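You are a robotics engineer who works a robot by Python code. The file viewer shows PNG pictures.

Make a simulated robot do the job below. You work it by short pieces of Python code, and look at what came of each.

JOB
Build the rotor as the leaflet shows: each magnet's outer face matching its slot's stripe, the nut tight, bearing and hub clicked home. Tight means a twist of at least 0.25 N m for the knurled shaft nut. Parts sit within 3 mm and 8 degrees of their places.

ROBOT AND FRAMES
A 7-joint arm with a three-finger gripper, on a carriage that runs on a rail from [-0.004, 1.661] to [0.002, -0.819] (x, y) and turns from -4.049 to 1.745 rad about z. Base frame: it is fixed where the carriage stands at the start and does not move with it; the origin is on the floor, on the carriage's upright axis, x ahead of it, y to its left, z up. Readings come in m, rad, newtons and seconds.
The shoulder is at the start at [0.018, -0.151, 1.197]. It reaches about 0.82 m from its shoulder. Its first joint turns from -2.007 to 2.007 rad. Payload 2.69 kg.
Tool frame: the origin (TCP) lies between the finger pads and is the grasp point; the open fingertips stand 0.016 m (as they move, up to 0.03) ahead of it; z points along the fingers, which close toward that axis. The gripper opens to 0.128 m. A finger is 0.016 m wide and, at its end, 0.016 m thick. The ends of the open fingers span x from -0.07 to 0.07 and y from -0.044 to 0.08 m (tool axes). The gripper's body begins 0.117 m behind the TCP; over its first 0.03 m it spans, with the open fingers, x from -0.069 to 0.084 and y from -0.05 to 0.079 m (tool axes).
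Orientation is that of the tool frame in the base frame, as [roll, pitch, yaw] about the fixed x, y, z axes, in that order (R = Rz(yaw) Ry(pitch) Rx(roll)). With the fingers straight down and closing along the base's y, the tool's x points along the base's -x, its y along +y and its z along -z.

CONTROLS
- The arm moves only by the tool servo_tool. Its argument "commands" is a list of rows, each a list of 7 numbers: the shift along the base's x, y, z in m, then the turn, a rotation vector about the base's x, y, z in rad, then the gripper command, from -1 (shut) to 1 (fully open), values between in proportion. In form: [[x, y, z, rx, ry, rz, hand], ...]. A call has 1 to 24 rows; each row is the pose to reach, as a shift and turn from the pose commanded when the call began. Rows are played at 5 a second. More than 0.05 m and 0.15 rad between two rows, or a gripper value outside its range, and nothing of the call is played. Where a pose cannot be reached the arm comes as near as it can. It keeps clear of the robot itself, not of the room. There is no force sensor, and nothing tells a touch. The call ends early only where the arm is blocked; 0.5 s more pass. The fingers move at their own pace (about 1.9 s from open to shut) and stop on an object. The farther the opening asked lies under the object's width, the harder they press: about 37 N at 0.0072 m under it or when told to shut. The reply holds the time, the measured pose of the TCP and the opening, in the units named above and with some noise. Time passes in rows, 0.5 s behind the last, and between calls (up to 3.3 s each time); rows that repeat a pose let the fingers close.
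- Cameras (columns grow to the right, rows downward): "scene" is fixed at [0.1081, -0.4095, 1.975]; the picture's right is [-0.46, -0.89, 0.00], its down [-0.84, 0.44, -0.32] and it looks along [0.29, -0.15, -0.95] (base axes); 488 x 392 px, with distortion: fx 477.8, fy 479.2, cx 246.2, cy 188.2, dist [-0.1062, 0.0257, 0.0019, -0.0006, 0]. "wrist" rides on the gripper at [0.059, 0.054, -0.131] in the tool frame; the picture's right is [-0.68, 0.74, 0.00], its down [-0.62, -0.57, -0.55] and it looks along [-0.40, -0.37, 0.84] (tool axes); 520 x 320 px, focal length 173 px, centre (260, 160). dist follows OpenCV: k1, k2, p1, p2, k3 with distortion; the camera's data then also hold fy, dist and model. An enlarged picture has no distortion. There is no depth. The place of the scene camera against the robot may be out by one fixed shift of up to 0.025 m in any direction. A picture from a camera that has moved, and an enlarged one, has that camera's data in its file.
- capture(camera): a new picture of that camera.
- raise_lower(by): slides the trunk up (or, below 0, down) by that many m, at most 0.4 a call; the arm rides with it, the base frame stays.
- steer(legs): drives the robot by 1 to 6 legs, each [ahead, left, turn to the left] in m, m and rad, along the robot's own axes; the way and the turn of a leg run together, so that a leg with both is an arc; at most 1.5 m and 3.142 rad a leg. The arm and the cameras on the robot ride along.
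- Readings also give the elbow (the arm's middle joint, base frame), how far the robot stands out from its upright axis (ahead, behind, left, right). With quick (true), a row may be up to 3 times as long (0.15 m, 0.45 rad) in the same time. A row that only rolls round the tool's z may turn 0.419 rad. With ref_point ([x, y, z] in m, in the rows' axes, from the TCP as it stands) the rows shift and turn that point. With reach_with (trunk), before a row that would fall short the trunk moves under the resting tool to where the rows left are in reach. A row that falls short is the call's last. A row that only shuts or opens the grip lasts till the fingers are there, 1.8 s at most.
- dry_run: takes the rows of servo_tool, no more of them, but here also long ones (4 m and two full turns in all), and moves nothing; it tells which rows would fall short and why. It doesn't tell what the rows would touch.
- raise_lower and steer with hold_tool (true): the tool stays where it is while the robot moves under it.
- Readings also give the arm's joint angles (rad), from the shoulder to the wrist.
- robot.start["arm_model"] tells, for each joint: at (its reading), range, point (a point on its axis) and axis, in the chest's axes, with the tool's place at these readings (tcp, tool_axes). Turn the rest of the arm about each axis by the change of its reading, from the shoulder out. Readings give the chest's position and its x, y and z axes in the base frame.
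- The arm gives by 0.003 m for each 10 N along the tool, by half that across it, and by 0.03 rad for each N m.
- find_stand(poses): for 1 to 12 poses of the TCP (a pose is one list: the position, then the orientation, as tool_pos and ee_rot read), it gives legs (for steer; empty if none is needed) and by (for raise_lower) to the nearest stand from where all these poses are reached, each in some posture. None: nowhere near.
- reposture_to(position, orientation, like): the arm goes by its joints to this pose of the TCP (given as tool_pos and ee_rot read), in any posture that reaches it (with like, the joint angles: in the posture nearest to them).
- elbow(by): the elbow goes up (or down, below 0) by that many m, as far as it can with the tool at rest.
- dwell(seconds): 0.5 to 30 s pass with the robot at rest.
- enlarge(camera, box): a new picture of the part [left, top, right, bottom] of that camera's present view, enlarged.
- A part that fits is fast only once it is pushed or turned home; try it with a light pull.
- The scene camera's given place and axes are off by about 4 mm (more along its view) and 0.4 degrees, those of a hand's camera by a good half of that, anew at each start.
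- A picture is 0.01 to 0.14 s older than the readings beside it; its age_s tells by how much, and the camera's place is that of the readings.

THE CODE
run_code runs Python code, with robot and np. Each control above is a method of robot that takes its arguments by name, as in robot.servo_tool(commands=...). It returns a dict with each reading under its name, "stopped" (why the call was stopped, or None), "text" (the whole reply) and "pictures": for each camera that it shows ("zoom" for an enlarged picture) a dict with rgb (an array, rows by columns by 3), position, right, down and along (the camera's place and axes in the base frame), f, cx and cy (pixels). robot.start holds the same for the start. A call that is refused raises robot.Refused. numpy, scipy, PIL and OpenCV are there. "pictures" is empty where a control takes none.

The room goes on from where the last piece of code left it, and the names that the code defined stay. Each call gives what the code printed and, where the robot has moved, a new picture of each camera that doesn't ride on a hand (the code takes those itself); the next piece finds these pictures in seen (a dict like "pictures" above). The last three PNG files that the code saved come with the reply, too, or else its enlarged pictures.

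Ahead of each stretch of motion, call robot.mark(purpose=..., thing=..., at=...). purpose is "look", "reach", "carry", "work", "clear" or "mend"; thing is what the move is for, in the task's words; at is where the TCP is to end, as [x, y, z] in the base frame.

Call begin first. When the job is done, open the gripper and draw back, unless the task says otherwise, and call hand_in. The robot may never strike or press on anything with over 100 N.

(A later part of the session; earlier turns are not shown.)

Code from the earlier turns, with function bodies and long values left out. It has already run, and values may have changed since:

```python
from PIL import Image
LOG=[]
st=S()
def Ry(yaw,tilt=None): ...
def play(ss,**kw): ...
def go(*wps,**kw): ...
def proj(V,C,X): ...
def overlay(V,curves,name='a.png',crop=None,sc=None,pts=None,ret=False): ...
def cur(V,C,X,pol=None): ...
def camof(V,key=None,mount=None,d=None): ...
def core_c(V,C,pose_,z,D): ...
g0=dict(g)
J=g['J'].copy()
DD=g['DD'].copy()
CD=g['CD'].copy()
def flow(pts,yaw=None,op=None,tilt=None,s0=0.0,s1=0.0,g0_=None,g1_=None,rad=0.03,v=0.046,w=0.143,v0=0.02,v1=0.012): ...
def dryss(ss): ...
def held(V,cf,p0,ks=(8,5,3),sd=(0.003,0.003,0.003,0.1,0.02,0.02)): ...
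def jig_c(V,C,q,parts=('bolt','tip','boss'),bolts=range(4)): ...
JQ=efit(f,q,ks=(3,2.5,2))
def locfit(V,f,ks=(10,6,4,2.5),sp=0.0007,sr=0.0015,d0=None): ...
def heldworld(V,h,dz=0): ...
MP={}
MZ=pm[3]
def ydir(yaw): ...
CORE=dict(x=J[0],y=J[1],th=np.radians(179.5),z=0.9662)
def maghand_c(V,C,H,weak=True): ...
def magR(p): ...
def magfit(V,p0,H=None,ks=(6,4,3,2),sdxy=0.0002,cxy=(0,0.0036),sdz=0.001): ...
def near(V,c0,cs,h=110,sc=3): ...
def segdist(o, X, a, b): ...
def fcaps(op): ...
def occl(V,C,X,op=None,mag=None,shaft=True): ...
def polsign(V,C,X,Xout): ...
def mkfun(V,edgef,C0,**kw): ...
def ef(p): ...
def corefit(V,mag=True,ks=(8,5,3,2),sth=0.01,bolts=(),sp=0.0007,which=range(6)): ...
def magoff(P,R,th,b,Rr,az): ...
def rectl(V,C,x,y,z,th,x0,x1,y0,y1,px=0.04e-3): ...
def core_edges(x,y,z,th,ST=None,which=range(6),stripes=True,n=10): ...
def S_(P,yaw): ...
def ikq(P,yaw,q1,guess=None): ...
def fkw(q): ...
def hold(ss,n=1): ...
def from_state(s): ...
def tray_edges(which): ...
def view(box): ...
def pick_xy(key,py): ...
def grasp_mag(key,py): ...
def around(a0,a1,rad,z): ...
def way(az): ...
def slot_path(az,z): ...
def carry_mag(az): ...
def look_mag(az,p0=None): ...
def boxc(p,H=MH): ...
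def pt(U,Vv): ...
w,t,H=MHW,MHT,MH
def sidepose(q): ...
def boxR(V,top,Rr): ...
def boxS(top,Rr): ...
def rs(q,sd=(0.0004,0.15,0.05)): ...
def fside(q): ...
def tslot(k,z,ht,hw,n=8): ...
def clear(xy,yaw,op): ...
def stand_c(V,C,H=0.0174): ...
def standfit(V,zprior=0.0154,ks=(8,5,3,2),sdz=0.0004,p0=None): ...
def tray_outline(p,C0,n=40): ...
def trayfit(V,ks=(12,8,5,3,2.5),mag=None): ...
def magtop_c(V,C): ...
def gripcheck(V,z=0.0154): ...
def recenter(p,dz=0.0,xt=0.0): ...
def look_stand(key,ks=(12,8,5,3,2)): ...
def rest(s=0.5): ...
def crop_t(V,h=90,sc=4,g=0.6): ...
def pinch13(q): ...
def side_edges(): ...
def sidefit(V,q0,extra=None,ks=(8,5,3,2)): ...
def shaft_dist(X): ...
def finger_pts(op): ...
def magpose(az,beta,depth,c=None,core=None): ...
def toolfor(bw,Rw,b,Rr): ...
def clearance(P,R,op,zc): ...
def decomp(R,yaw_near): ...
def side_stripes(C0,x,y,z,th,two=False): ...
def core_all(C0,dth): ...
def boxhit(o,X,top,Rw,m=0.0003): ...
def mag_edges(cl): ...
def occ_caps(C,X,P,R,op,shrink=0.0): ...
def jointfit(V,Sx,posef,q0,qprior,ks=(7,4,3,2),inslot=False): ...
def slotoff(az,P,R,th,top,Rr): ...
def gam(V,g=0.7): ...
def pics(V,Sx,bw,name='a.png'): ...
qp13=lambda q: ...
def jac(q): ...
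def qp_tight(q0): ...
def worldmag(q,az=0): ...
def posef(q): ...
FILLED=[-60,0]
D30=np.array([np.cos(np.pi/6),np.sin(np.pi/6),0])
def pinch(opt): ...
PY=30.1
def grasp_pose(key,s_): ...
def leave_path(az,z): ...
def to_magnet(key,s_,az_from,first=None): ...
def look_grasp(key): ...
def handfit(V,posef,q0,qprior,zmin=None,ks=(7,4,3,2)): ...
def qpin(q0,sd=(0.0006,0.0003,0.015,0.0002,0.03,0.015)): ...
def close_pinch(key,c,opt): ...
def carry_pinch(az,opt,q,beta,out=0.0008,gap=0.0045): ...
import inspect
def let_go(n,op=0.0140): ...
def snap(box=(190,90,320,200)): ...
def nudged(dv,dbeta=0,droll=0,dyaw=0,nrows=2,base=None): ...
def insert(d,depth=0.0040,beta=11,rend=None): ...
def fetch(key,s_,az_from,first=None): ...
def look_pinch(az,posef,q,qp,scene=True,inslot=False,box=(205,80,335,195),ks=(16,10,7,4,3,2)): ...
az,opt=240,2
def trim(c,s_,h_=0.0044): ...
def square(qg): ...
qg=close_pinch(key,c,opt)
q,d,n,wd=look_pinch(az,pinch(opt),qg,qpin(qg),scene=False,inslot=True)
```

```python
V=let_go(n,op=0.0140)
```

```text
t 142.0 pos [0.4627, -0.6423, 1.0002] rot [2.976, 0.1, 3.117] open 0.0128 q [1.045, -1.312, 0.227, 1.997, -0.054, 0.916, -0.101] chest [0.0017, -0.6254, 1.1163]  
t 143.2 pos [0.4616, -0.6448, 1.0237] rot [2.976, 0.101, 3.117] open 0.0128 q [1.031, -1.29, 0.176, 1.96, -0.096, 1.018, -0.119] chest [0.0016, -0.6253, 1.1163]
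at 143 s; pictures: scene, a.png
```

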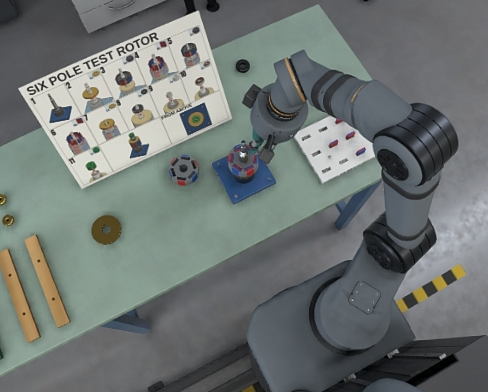

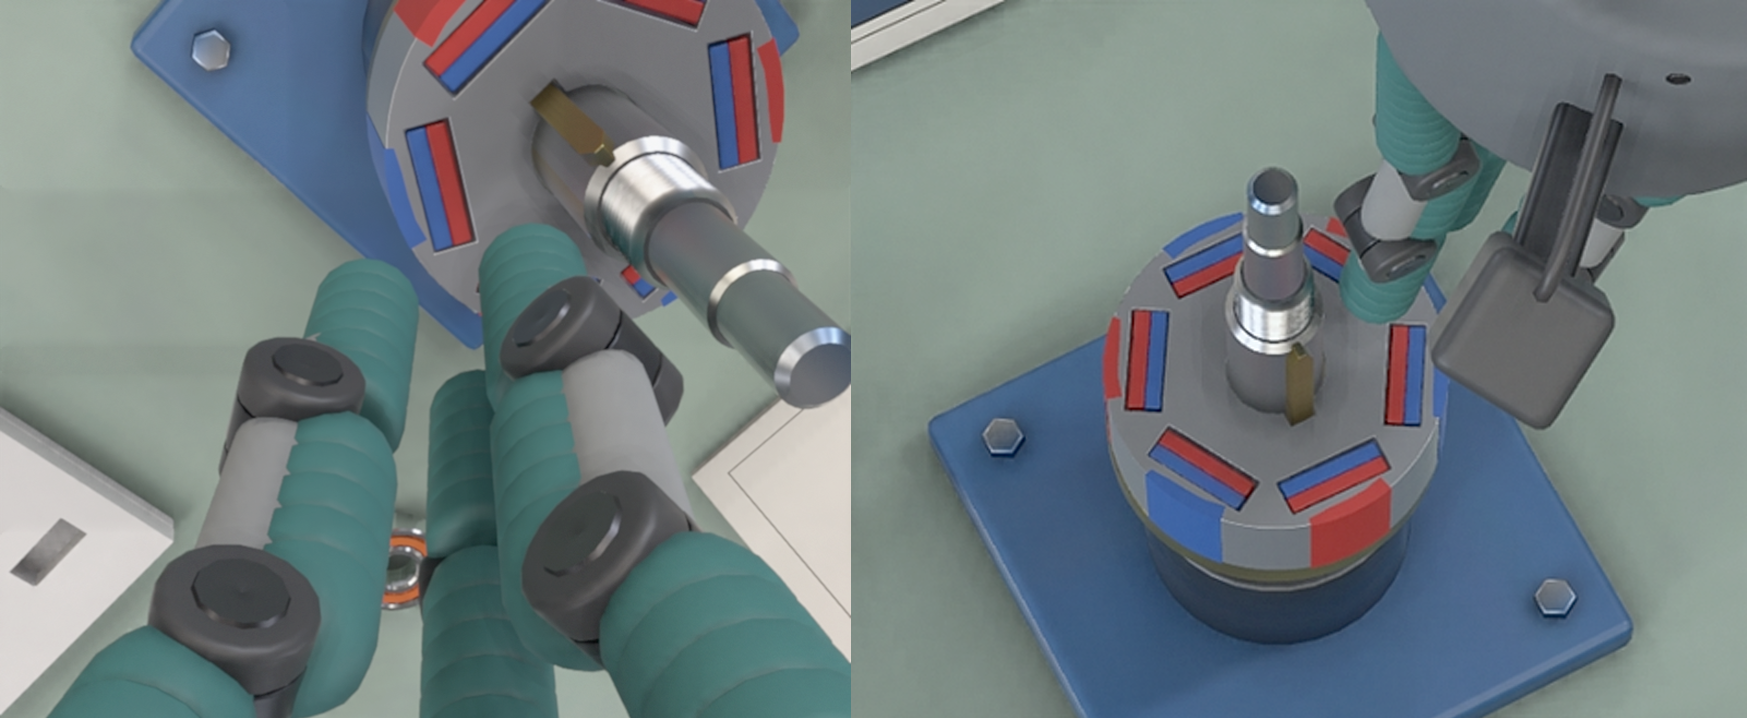

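```python
FILLED.append(240)
print(g0['cA'],CD,DD,JQ)
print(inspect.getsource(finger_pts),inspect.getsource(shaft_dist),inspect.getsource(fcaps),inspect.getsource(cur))
cA=np.array(g0['cA'][:2])
G=np.r_[cA,0.897]
ss=flow([[*(J+0.048*ydir(240)),1.075],[*(J+0.02*ydir(240)),1.118],[*(J+0.08*ydir(60)),1.112],[*cA,1.03],G],yaw=45,tilt=[0,0,0],op=0.088,s0=0.05,s1=0.06,g0_=0.08,g1_=0.09,v0=0.015,v1=0.006,rad=0.04,v=0.044)
opof=lambda g:(g+1)/2*0.128
print(len(ss),[clearance(s_[:3],Ry(s_[3],s_[5:8]),opof(s_[4]),CORE['z'])[0] for s_ in ss])
dryss(ss)
```

```text
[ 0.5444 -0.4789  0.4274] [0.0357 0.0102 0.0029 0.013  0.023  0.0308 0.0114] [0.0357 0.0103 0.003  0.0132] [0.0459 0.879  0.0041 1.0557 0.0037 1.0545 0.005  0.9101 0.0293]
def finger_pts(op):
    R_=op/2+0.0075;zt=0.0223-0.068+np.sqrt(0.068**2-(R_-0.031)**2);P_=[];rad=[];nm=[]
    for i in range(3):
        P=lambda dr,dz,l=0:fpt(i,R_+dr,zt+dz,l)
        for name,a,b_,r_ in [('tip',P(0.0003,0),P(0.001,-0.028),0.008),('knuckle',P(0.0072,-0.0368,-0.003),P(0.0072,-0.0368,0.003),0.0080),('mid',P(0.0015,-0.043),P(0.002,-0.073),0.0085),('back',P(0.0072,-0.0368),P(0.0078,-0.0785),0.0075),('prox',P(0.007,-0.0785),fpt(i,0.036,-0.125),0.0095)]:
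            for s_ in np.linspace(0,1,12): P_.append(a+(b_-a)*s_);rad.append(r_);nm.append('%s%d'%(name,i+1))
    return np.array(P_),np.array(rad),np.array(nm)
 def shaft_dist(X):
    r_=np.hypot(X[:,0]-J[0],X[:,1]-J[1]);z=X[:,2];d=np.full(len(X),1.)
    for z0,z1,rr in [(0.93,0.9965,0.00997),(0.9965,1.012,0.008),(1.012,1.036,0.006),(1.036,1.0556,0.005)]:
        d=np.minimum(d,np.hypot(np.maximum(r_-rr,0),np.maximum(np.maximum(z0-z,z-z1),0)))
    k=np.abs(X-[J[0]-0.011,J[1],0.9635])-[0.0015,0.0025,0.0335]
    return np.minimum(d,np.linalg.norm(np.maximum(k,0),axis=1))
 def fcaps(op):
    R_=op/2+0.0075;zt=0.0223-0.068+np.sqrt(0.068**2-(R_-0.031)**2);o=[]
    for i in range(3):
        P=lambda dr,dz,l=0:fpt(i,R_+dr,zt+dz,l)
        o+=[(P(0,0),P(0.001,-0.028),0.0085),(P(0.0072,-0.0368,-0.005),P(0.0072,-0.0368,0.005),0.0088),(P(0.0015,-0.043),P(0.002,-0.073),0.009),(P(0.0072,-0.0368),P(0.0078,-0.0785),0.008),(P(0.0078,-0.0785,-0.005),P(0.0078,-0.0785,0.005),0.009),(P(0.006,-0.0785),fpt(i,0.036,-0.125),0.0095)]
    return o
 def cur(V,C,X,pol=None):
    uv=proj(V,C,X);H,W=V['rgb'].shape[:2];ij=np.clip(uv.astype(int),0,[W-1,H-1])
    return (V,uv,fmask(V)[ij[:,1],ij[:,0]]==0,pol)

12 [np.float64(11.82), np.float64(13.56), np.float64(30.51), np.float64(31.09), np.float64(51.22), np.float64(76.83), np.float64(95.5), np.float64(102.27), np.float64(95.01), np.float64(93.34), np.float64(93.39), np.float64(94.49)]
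at 143 s; pictures: scene
```

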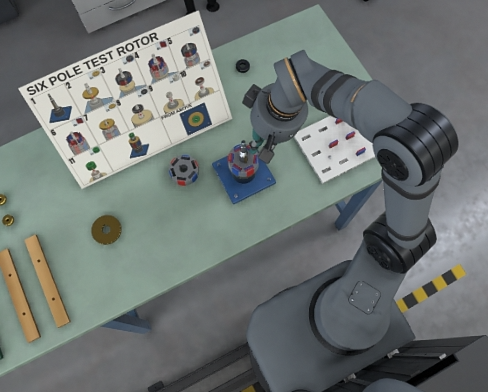

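```python
robot.mark(purpose='reach',thing='second core',at=G.tolist())
ss=flow([[*(J+0.05*ydir(240)),1.075],[*(J+0.02*ydir(240)),1.118],[*(J+0.08*ydir(60)),1.112],[*cA,1.03],G],yaw=45,tilt=[0,0,0],op=0.088,s0=0.05,s1=0.06,g0_=0.08,g1_=0.15,v0=0.012,v1=0.005,rad=0.04,v=0.04)
print(len(ss),[float(clearance(s_[:3],Ry(s_[3],s_[5:8]),opof(s_[4]),CORE['z'])[0]) for s_ in ss])
play(ss)
V=view((190,85,335,215))
th0=st.yaw+90-24.5
h=held(V,lambda C:core_c(V,C,(0,0,0),0,CD),[0,0,0.0083,np.radians(th0),0,0],ks=(14,8,5,3))
overlay(gam(V),held.cs,'a.png')
```

```text
13 [12.12, 14.52, 25.89, 29.56, 39.78, 61.53, 84.18, 97.47, 100.65, 94.56, 93.34, 93.43, 94.49]
t 146.3 pos [0.5451, -0.4793, 0.8961] rot [-3.14, -0.004, 2.356] open 0.088 q [0.658, -1.272, 0.808, 1.419, -0.284, 1.073, 1.089] chest [0.0009, -0.6263, 1.1166]  
n 148 med|r| 0.52 in1px 0.75
held xyz mm [0.64 0.16 7.36] theta,tilts deg [110.7    0.45   0.25] sd [0.08 0.07 0.19 1.65 3.62 3.48]
a.png crop [0, 0, 870, 780] sc 1.41
at 146 s; pictures: scene, a.png
```

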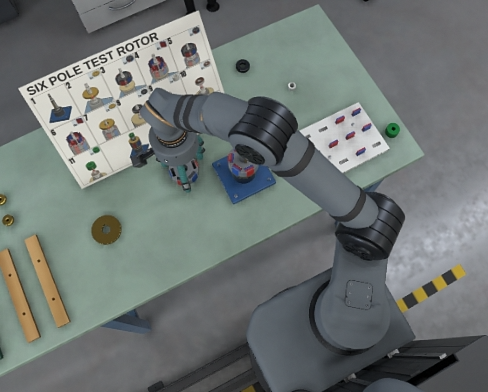

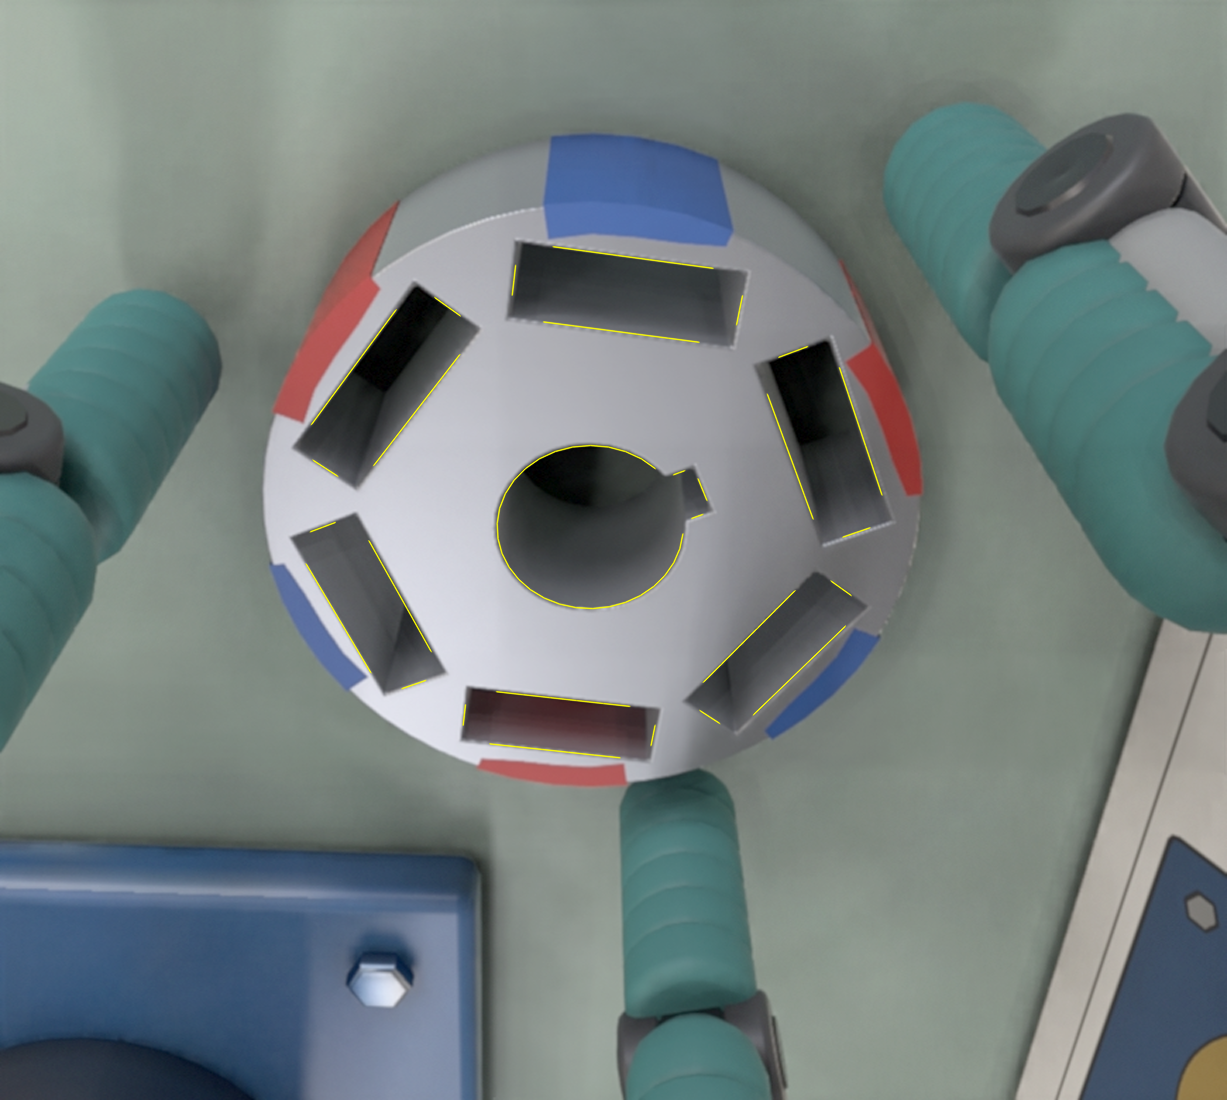

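```python
go(dict(op=0.060))
V=view((215,105,305,185))
h=held(V,lambda C:core_c(V,C,(0,0,0),0,CD),h,ks=(10,6,4,3))
overlay(gam(V),held.cs,'a.png')
yawF=90+np.degrees(h[3])-0.6
pts=[st.P+[0,0,0.10],[*(J+0.10*ydir(60)),1.122],[*J,1.122],[*J,1.052]]
ss=flow(pts,yaw=yawF,s0=0.03,s1=0.045,v0=0.008,v1=0.005,rad=0.03,v=0.04);print(len(ss),yawF);dryss(ss)
for s_ in ss: print((s_[:3]-np.r_[J,0]).round(4),round(s_[3],1))
```

```text
t 147.2 pos [0.5451, -0.4788, 0.8962] rot [-3.139, -0.004, 2.354] open 0.0714 q [0.658, -1.272, 0.808, 1.419, -0.284, 1.072, 1.091] chest [0.0009, -0.6261, 1.1166]  
n 148 med|r| 0.56 in1px 0.76
held xyz mm [-0.08 -0.19  7.03] theta,tilts deg [110.78   0.38   0.34] sd [0.09 0.07 0.19 1.64 3.62 3.45]
a.png crop [0, 0, 539, 480] sc 2.292
23 200.17631122462464
[0.0734 0.1286 0.9135] 45.0
[0.0734 0.1286 0.9357] 49.3
[0.0734 0.1286 0.9517] 57.4
[0.0734 0.1285 0.9678] 65.4
[0.0729 0.1278 0.9838] 73.5
[0.0717 0.1257 0.9997] 81.5
[0.0698 0.1221 1.0152] 89.5
[0.0671 0.1174 1.0303] 97.6
[0.0643 0.1123 1.0453] 105.6
[0.0615 0.1073 1.0603] 113.6
[0.0587 0.1023 1.0753] 121.7
[0.0559 0.0973 1.0903] 129.7
[0.0525 0.0912 1.1047] 137.8
[0.0469 0.0813 1.1158] 145.8
[0.0394 0.0683 1.1213] 153.8
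[0.0314 0.0544 1.122 ] 161.9
[0.0234 0.0405 1.122 ] 169.9
[0.0154 0.0266 1.122 ] 177.9
[0.0075 0.013  1.1194] 186.0
[0.0017 0.003  1.1088] 194.0
[0.     0.     1.0888] 200.2
[0.     0.     1.0636] 200.2
[0.    0.    1.052] 200.2
at 147 s; pictures: scene, a.png
```

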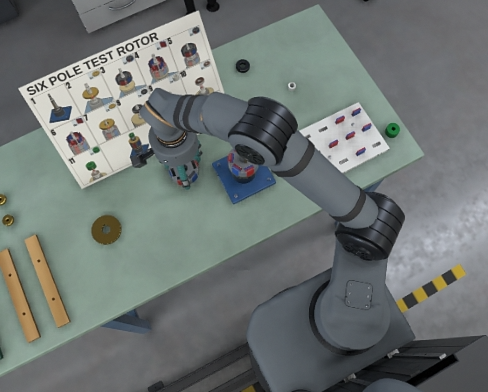

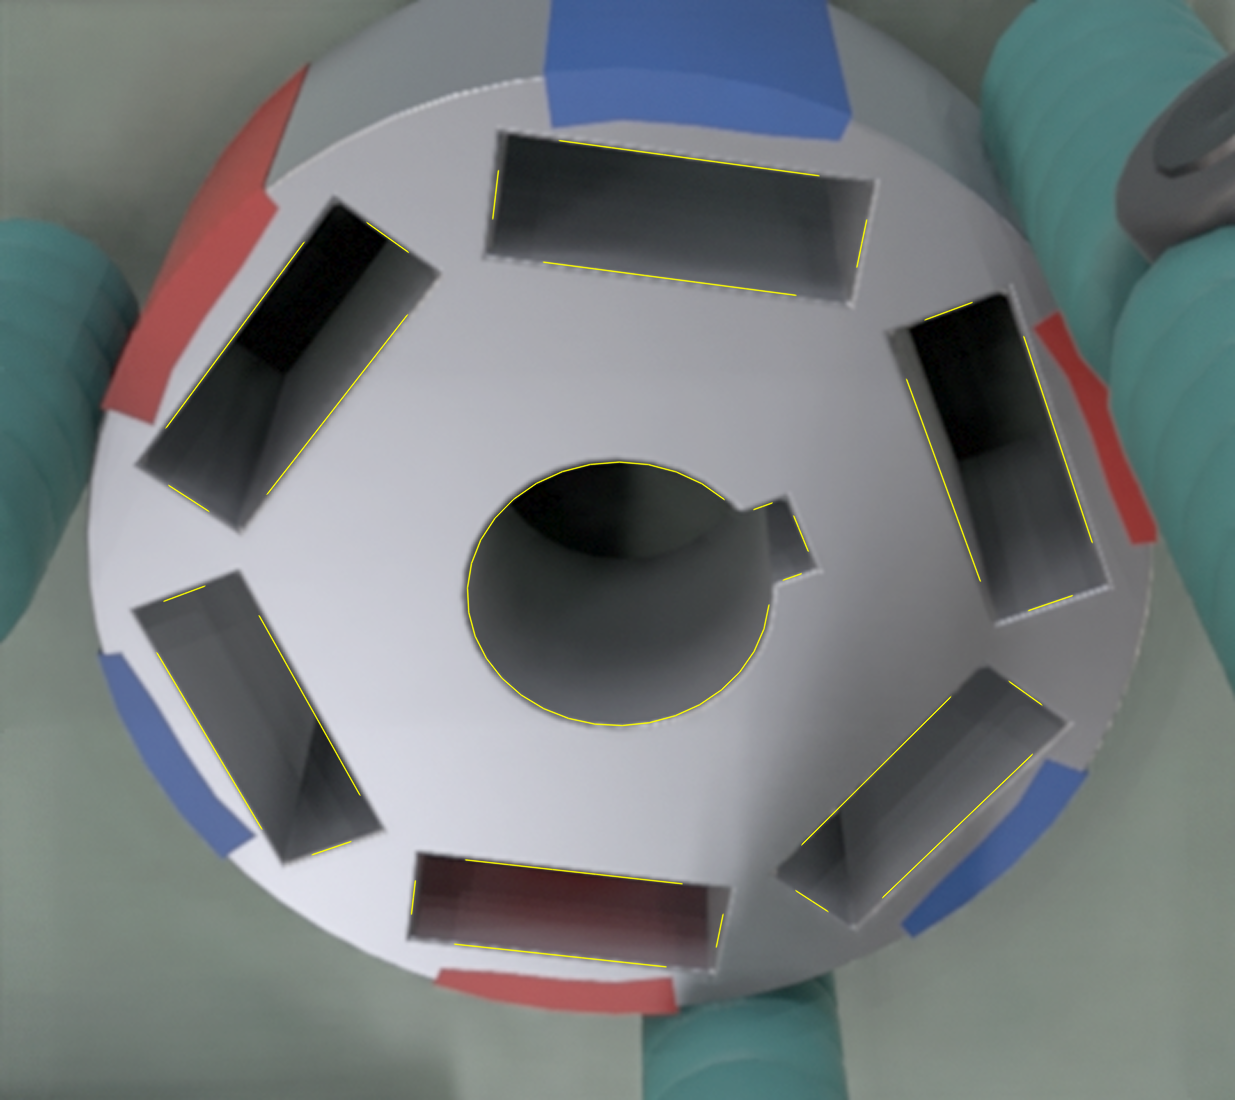

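```python
robot.mark(purpose='carry',thing='second core',at=[*J,0.998])
pts=[st.P+[0,0,0.10],[*(J+0.10*ydir(60)),1.118],[*J,1.122],[*J,1.097]]
ss=flow(pts,yaw=yawF,s0=0.025,s1=0.008,v0=0.008,v1=0.008,rad=0.025,v=0.04);print(len(ss));dryss(ss)
r=play(ss);assert np.hypot(*(np.array(r['tool_pos'][:2])-J))<0.004
go(dict(P=[*J,1.060],n=3),dict(P=[*J,1.050],n=2));rest()
V=view((170,70,350,215))
h=held(V,lambda C:core_c(V,C,(0,0,0),0,CD),h,ks=(6,4,3))
e=locfit(V,lambda C:jig_c(V,C,JQ,('bolt','tip')),ks=(14,10,6,4,2.5))
overlay(gam(V),held.cs+locfit.cs,'a.png');heldworld(V,h,-0.025);
```

```text
21
t 151.9 pos [0.4721, -0.607, 1.0951] rot [-3.14, 0.0, -1.217] open 0.0714 q [0.707, -1.126, 0.166, 1.632, -0.476, 1.6, -2.0] chest [0.0013, -0.6262, 1.1166]  
t 153.3 pos [0.4701, -0.6082, 1.05] rot [-3.14, 0.0, -1.218] open 0.0714 q [0.75, -1.178, 0.209, 1.772, -0.387, 1.367, -1.901] chest [0.0014, -0.6263, 1.1166]  
t 153.8 pos [0.47, -0.608, 1.0503] rot [-3.14, 0.0, -1.218] open 0.0714 q [0.75, -1.178, 0.209, 1.772, -0.387, 1.368, -1.901] chest [0.0013, -0.6262, 1.1166]  
n 143 med|r| 0.24 in1px 0.93
held xyz mm [-0.17 -0.26  7.22] theta,tilts deg [110.55  -0.26  -0.22] sd [0.07 0.06 0.16 1.41 2.99 3.07]
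n 73 med|r| 0.29 in1px 0.89
vs readings [ 0.7  -0.37 -0.27 -0.35  0.67 -0.26] sd [0.1  0.22 0.39] TCP-cmd mm [-0.63 -0.62  0.1 ] deg [ 0.03 -0.09  0.08]
a.png crop [0, 0, 1080, 870] sc 1.264
part at [ 0.4705 -0.6078  1.0179] off axis mm [-0.54 -0.3 ] az 179.7 up [ 0.004  -0.0025  1.    ]
at 154 s; pictures: scene, a.png
```

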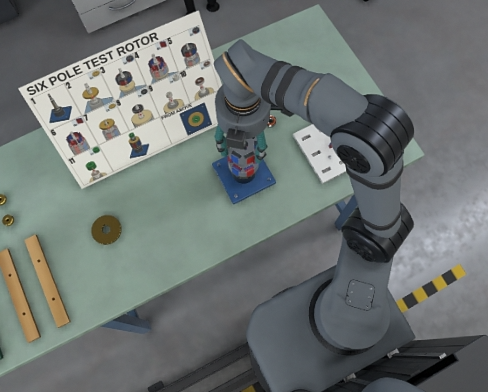

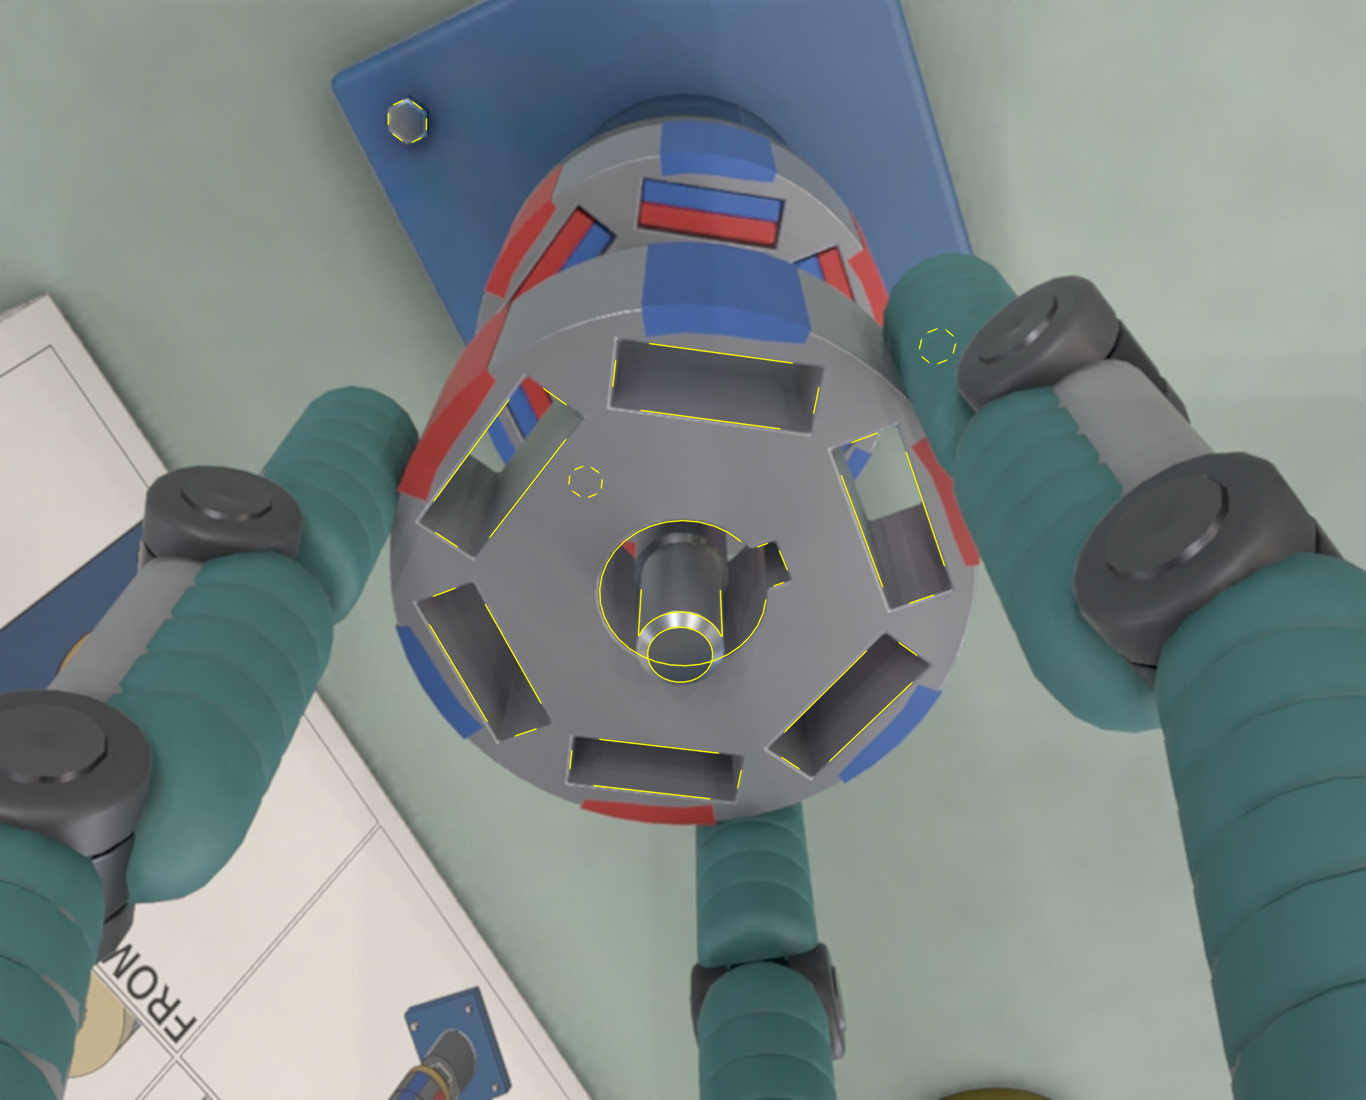

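```python
r=go(dict(d=[0.0005,0.0003,-0.007],n=1),dict(d=[0,0,-0.011],n=2),dict(d=[0,0,-0.012],n=4))
err=np.array(r['tool_pos'])-st.P;print(err*1e3)
assert err[2]<0.003
r=go(dict(d=[0,0,-0.016],n=3),dict(d=[0,0,-0.0060],n=3));print((np.array(r['tool_pos'])-st.P)*1e3)
V=view((170,70,350,215))
h2=held(V,lambda C:core_c(V,C,(0,0,0),0,CD),h,ks=(6,4,3))
e=locfit(V,lambda C:jig_c(V,C,JQ,('bolt','tip'),bolts=(2,3)),ks=(14,10,6,4,2.5))
overlay(gam(V),held.cs+locfit.cs,'a.png');heldworld(V,h2,0);
```

```text
t 155.4 pos [0.4717, -0.6082, 1.0211] rot [-3.138, 0.0, -1.218] open 0.0714 q [0.853, -1.297, 0.293, 1.78, -0.349, 1.253, -1.847] chest [0.0019, -0.6261, 1.1179]  
[ 0.1491 -1.0018  1.1   ]
t 156.9 pos [0.4719, -0.6072, 0.9994] rot [3.142, 0.0, -1.218] open 0.0714 q [0.866, -1.312, 0.332, 1.82, -0.318, 1.159, -1.812] chest [0.0015, -0.6264, 1.1179]  
[ 0.3491 -0.0018  1.4   ]
n 137 med|r| 0.28 in1px 0.88
held xyz mm [-0.28 -0.36  7.47] theta,tilts deg [110.57  -0.12  -0.31] sd [0.06 0.07 0.16 1.44 3.13 3.35]
n 58 med|r| 0.19 in1px 0.98
vs readings [-0.44 -0.56  0.47 -0.92  0.09 -0.33] sd [0.1  0.18 0.25] TCP-cmd mm [-0.6  -0.69  1.31] deg [-0.02 -0.04  0.06]
a.png crop [0, 0, 1080, 870] sc 1.264
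part at [ 0.4712 -0.6075  0.9918] off axis mm [ 0.15 -0.  ] az 179.66 up [ 0.0031 -0.004   1.    ]
at 157 s; pictures: scene, a.png
```

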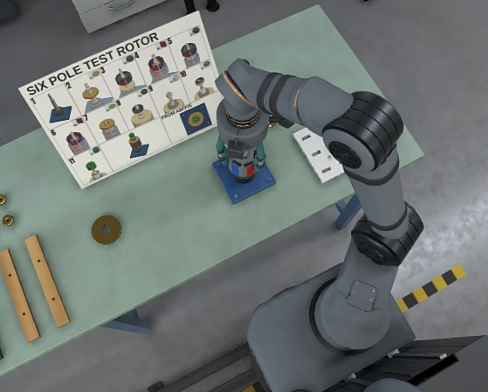

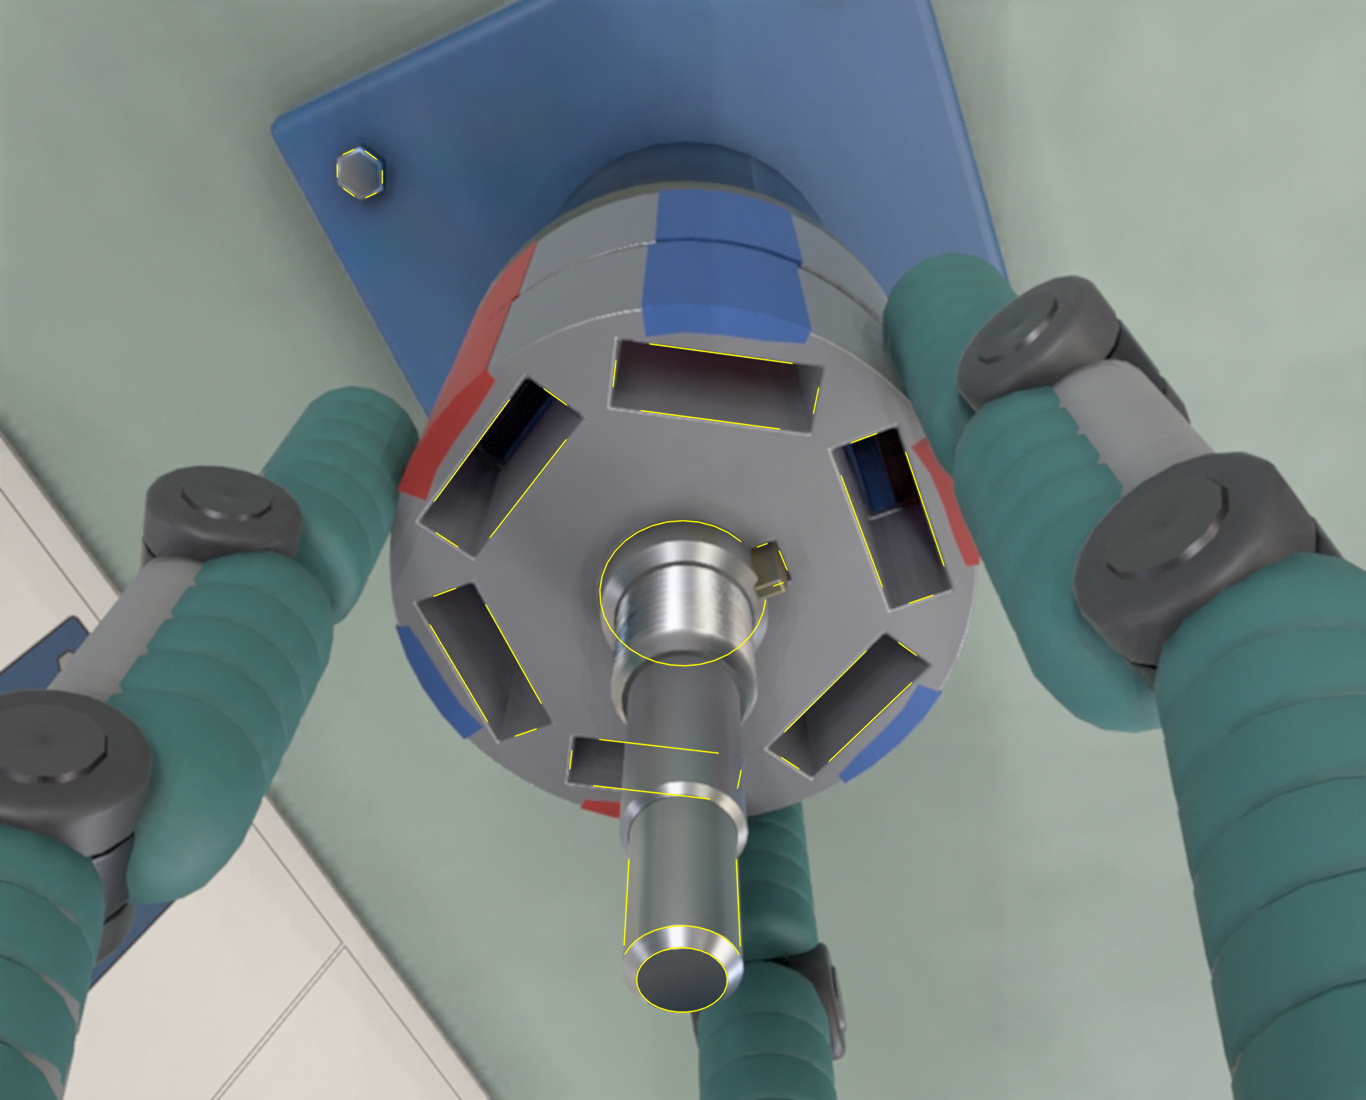

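```python
CORE1=dict(CORE);CORE['z']=0.9912;CORE['th']=np.radians(179.66);FILLED=[]
for az_,opt_ in [(-60,1),(180,2),(240,2)]:
  for be in (6,7,8,9,10):
    for s_,dep in [(0.003,0.0045),(0.005,0.0045),(0.003,0.006)]:
        q_=np.array([s_,0.0046,0,0,0,0]);top,Rr=pinch(opt_)(q_);b=top-Rr[:,2]*H
        bw,Rw=magpose(az_,be,dep);Ph,Rh_=toolfor(bw,Rw,b,Rr)
        c1=clearance(Ph,Rh_,0.0103,CORE['z']);c2=clearance(Ph,Rh_,0.0140,CORE['z'])
        print(az_,be,s_,dep,c1[0],c1[1],c1[3],'| open',c2[0],c2[1])
```

```text
-60 6 0.003 0.0045 1.14 knuckle2 6.3 | open -0.6 knuckle2
-60 6 0.005 0.0045 1.57 knuckle2 6.3 | open -0.26 knuckle2
-60 6 0.003 0.006 1.07 knuckle2 4.8 | open -0.68 knuckle2
-60 7 0.003 0.0045 2.11 knuckle2 6.1 | open 0.37 knuckle2
-60 7 0.005 0.0045 2.51 knuckle2 6.1 | open 0.69 knuckle2
-60 7 0.003 0.006 2.02 knuckle2 4.6 | open 0.28 knuckle2
-60 8 0.003 0.0045 2.46 tip2 5.9 | open 0.7 tip2
-60 8 0.005 0.0045 2.88 tip2 5.9 | open 1.05 tip2
-60 8 0.003 0.006 2.36 tip2 4.4 | open 0.59 tip2
-60 9 0.003 0.0045 2.79 tip2 5.6 | open 1.02 tip2
-60 9 0.005 0.0045 3.2 tip2 5.6 | open 1.37 tip2
-60 9 0.003 0.006 2.67 tip2 4.1 | open 0.9 tip2
-60 10 0.003 0.0045 3.11 tip2 5.4 | open 1.34 tip2
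-60 10 0.005 0.0045 3.52 tip2 5.4 | open 1.68 tip2
-60 10 0.003 0.006 2.98 tip2 3.9 | open 1.21 tip2
180 6 0.003 0.0045 1.14 knuckle1 6.3 | open -0.6 knuckle1
180 6 0.005 0.0045 1.57 knuckle1 6.3 | open -0.26 knuckle1
180 6 0.003 0.006 1.07 knuckle1 4.8 | open -0.68 knuckle1
180 7 0.003 0.0045 2.11 knuckle1 6.1 | open 0.37 knuckle1
180 7 0.005 0.0045 2.51 knuckle1 6.1 | open 0.69 knuckle1
180 7 0.003 0.006 2.02 knuckle1 4.6 | open 0.28 knuckle1
180 8 0.003 0.0045 2.46 tip1 5.9 | open 0.7 tip1
180 8 0.005 0.0045 2.88 tip1 5.9 | open 1.05 tip1
180 8 0.003 0.006 2.36 tip1 4.4 | open 0.59 tip1
180 9 0.003 0.0045 2.79 tip1 5.6 | open 1.02 tip1
180 9 0.005 0.0045 3.2 tip1 5.6 | open 1.37 tip1
180 9 0.003 0.006 2.67 tip1 4.1 | open 0.9 tip1
180 10 0.003 0.0045 3.11 tip1 5.4 | open 1.34 tip1
180 10 0.005 0.0045 3.52 tip1 5.4 | open 1.68 tip1
180 10 0.003 0.006 2.98 tip1 3.9 | open 1.21 tip1
240 6 0.003 0.0045 1.14 knuckle1 6.3 | open -0.6 knuckle1
240 6 0.005 0.0045 1.57 knuckle1 6.3 | open -0.26 knuckle1
240 6 0.003 0.006 1.07 knuckle1 4.8 | open -0.68 knuckle1
240 7 0.003 0.0045 2.11 knuckle1 6.1 | open 0.37 knuckle1
240 7 0.005 0.0045 2.51 knuckle1 6.1 | open 0.69 knuckle1
240 7 0.003 0.006 2.02 knuckle1 4.6 | open 0.28 knuckle1
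240 8 0.003 0.0045 2.46 tip1 5.9 | open 0.7 tip1
240 8 0.005 0.0045 2.88 tip1 5.9 | open 1.05 tip1
240 8 0.003 0.006 2.36 tip1 4.4 | open 0.59 tip1
240 9 0.003 0.0045 2.79 tip1 5.6 | open 1.02 tip1
240 9 0.005 0.0045 3.2 tip1 5.6 | open 1.37 tip1
240 9 0.003 0.006 2.67 tip1 4.1 | open 0.9 tip1
240 10 0.003 0.0045 3.11 tip1 5.4 | open 1.34 tip1
240 10 0.005 0.0045 3.52 tip1 5.4 | open 1.68 tip1
240 10 0.003 0.006 2.98 tip1 3.9 | open 1.21 tip1
at 157 s; pictures: none, as the robot has not moved
```

```python
robot.mark(purpose='clear',thing='second core',at=[*J,1.09])
go(dict(d=[0,0,-0.0005],op=0.088,n=2))
key=(0,2);az,opt=240,2
first=[[*J,1.10],[*(J+0.09*ydir(250)),1.10]]
G=grasp_pose(key,0.004)
ss=flow(first+[[*G[:2],0.985],G+[0,0,0.0008]],yaw=PY,tilt=[0,0,0],op=0.020,s0=0.03,s1=0.04,v0=0.012,v1=0.004,rad=0.03,v=0.04)
cl=[clearance(s_[:3],Ry(s_[3],s_[5:8]),opof(s_[4]),CORE['z'])[0] for s_ in ss];print(len(ss),min(cl));assert min(cl)>10 and LOG[-1]['opening']>0.082
c=fetch(key,0.004,None,first)
```

```text
t 157.7 pos [0.471, -0.6061, 0.9976] rot [-3.138, -0.002, -1.217] open 0.0877 q [0.869, -1.318, 0.33, 1.827, -0.316, 1.152, -1.808] chest [0.0016, -0.6261, 1.1179]  
25 20.65
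t 160.8 pos [0.4191, -0.7633, 1.0635] rot [3.14, -0.001, -2.835] open 0.0513 q [1.004, -1.014, 0.045, 1.929, -0.391, 1.384, -0.709] chest [0.0017, -0.6261, 1.1179]  
t 163.6 pos [0.3836, -0.8995, 0.9095] rot [-3.14, 0.0, 2.092] open 0.0198 q [1.213, -0.799, 0.398, 2.187, -0.166, 0.646, 0.452] chest [0.0017, -0.626, 1.118]  
t 164.1 pos [0.3836, -0.8997, 0.9097] rot [-3.14, 0.002, 2.092] open 0.0198 q [1.213, -0.799, 0.396, 2.187, -0.166, 0.646, 0.45] chest [0.0016, -0.6261, 1.118]  
n 118 med|r| 0.20 in1px 0.92
vs readings [ 0.05  1.87  0.84 -0.12  0.01  0.76] sd [0.05 0.06 0.1 ] TCP-cmd mm [1.76 4.41 1.03] deg [-0.11  0.04 -0.16]
magnet top in tool [ 6.1   1.47 17.22] s -0.38 normal -1.77 h 2.68
at 164 s; pictures: scene, a.png
```

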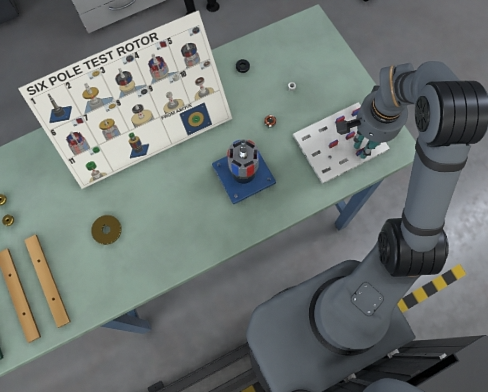

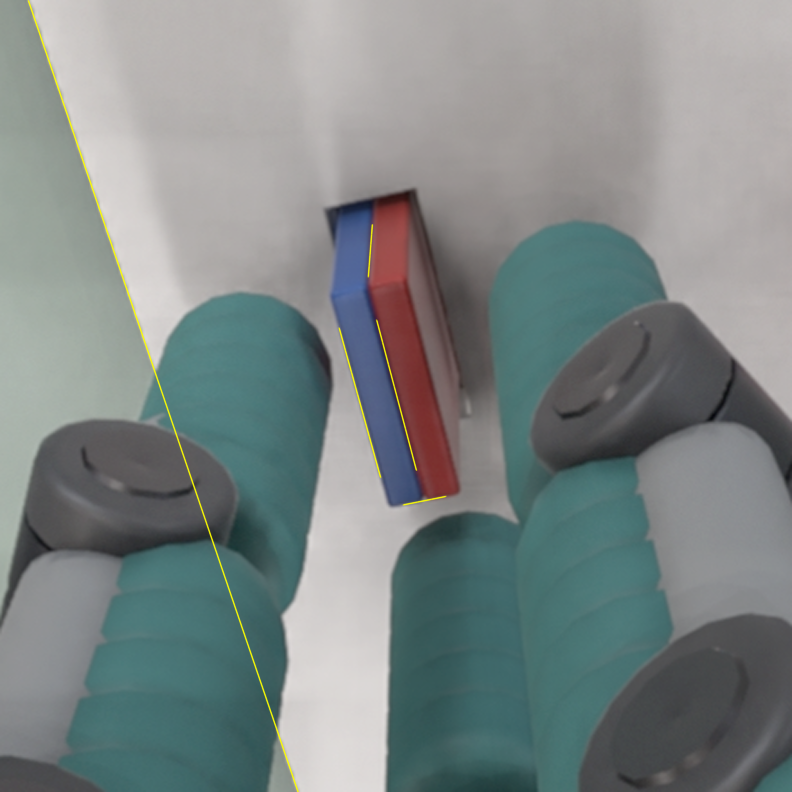

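```python
def grasp_pose(key,s_): return np.r_[MP[key][:2]-(0.0064+s_)*ydir(PY+60),MZ+0.0154]-[0.0004,0.0018,0.0007]
def trim(c,s_,h_=0.0044,k=0.85):
    want=(0.0064+s_)*D30+[0,0,0.0199-h_];go(dict(d=k*st.R@(c-want),n=1));c=look_grasp(key)[0];V=look_grasp.V
    Image.fromarray(near(gam(V),proj(V,camof(V),np.r_[MP[key][:2],MZ])[0],trayfit.cs,h=220,sc=1.5)).save('a.png');return c
c=trim(c,0.004)
```

```text
t 164.7 pos [0.3811, -0.9049, 0.9085] rot [3.141, 0.002, 2.092] open 0.0198 q [1.222, -0.792, 0.403, 2.18, -0.164, 0.644, 0.435] chest [0.0017, -0.626, 1.118]  
n 111 med|r| 0.16 in1px 1.00
vs readings [-0.04  1.64 -0.02 -0.05  0.38  0.53] sd [0.05 0.07 0.09] TCP-cmd mm [1.22 2.76 1.42] deg [-0.08 -0.01 -0.16]
magnet top in tool [ 9.73  5.9  16.15] s 4.98 normal 0.25 h 3.75
at 165 s; pictures: scene, a.png
```

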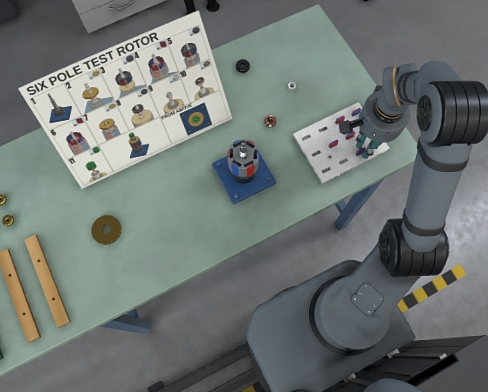

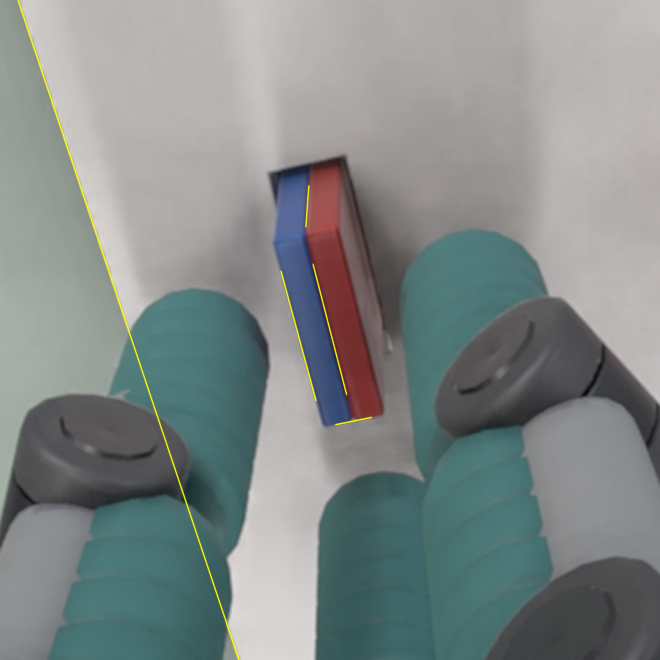

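```python
qg=close_pinch(key,c,opt);assert square(qg)
carry_pinch(az,opt,qg,9,out=0.0012);q,d,n,wd=look_pinch(az,pinch(opt),qg,qpin(qg),scene=False)
```

```text
t 165.9 pos [0.3806, -0.9046, 0.9083] rot [3.141, 0.0, 2.092] open 0.0103 q [1.222, -0.792, 0.403, 2.183, -0.164, 0.642, 0.436] chest [0.0017, -0.6261, 1.118]  
n 54 med|r| 0.15 in1px 0.98
  in hand: s,h,n [4.69 3.96 0.12] roll,az,pitch [-0.32 -0.1   0.41] sd [ 0.16  0.28 14.12  0.06  4.75  7.4 ]
path clearance 30.62
t 168.9 pos [0.4645, -0.6424, 1.0375] rot [3.009, 0.081, 3.126] open 0.0103 q [0.864, -1.121, 0.119, 1.967, -0.169, 1.115, -0.124] chest [0.0016, -0.6262, 1.1177]  
t 169.4 pos [0.4644, -0.6427, 1.0379] rot [3.008, 0.08, 3.125] open 0.0103 q [0.866, -1.122, 0.115, 1.969, -0.168, 1.114, -0.124] chest [0.0017, -0.6261, 1.1177]  
n 226 med|r| 0.19 in1px 0.97
vs read [-0.63 -0.04 -0.13 -0.02  0.02  0.11] core az 179.60 TCP-cmd [ 0.73 -0.27  2.3 ] [-0.05  0.18 -0.19] scene [-0.  0.  0.]
  q mm [4.67 3.99 0.08] deg [-0.38 -0.35  0.22] sd [0.14 0.27 6.18 0.05 3.55 2.26]
bottom: radial 1.14 tang 0.74 gap 6.83 | dyaw 0.11 lean 9.08 roll 0.17 clear (np.float64(6.11), 'knuckle1', 'above core', np.float64(17.6))
at 169 s; pictures: scene, a.png
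```

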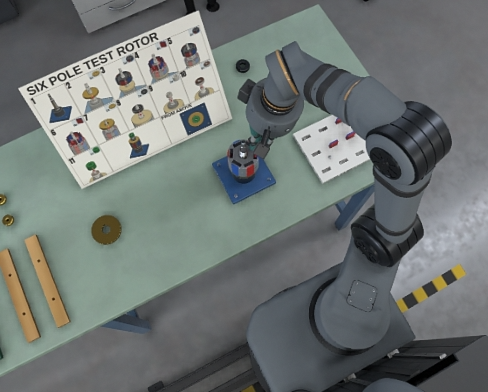

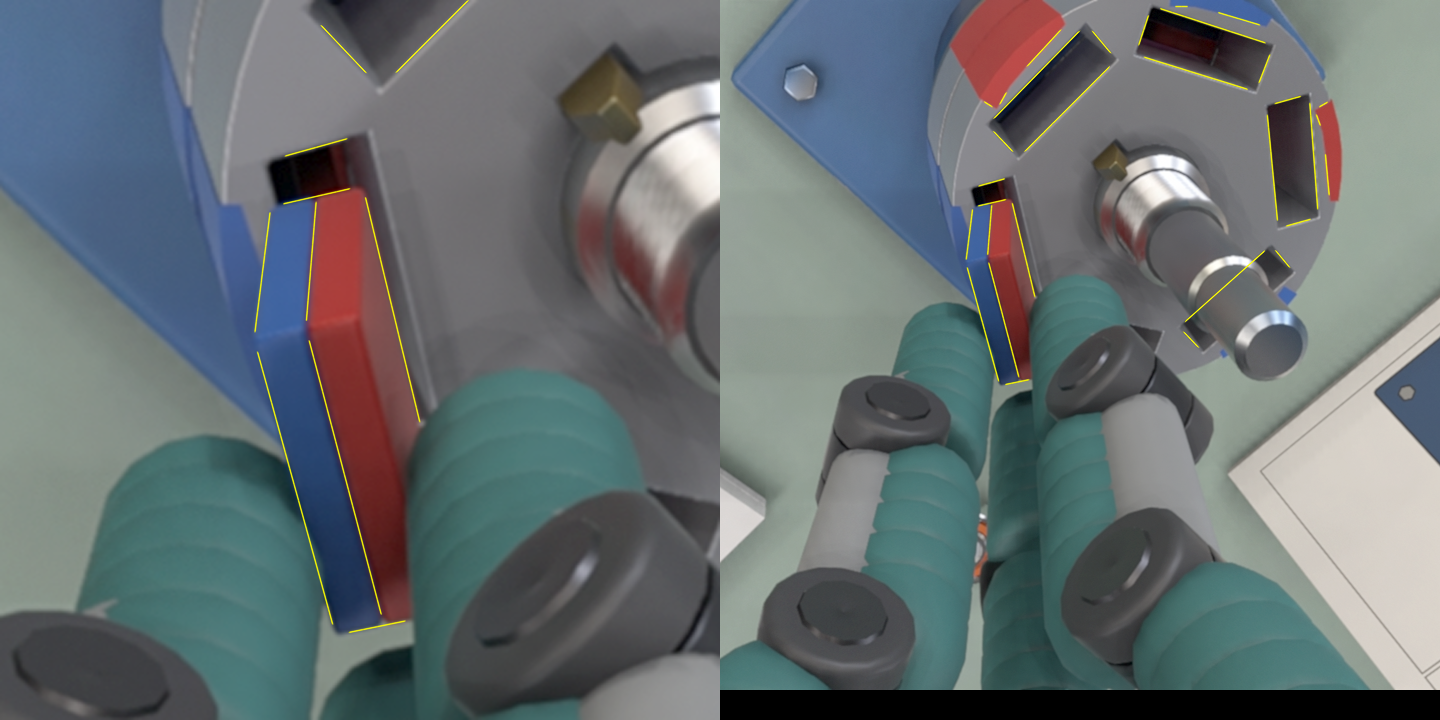

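```python
CORE['th']=np.radians(179.62)
go(nudged([-0.0009,-0.0006,-0.0046]));rest();q,d,n,wd=look_pinch(az,pinch(opt),qg,qpin(qg),scene=False)
```

```text
t 170.1 pos [0.4638, -0.6419, 1.0317] rot [3.007, 0.08, 3.123] open 0.0103 q [0.866, -1.129, 0.124, 1.988, -0.155, 1.08, -0.112] chest [0.0018, -0.6261, 1.1176]  
t 170.6 pos [0.4635, -0.6421, 1.0321] rot [3.008, 0.082, 3.124] open 0.0103 q [0.867, -1.129, 0.122, 1.988, -0.155, 1.08, -0.112] chest [0.0017, -0.6261, 1.1177]  
n 235 med|r| 0.17 in1px 0.99
vs read [-0.05  0.62 -0.49  0.14 -0.13  0.04] core az 179.58 TCP-cmd [-0.17  0.18  0.53] [-0.04  0.07 -0.22] scene [-0.  0.  0.]
  q mm [4.7  4.01 0.07] deg [-0.63 -0.35  0.26] sd [0.15 0.27 6.57 0.05 3.4  2.15]
bottom: radial 0.24 tang -0.92 gap 0.50 | dyaw 0.11 lean 9.18 roll 0.33 clear (np.float64(3.81), 'tip1', 'above core', np.float64(11.2))
at 171 s; pictures: scene, a.png
```

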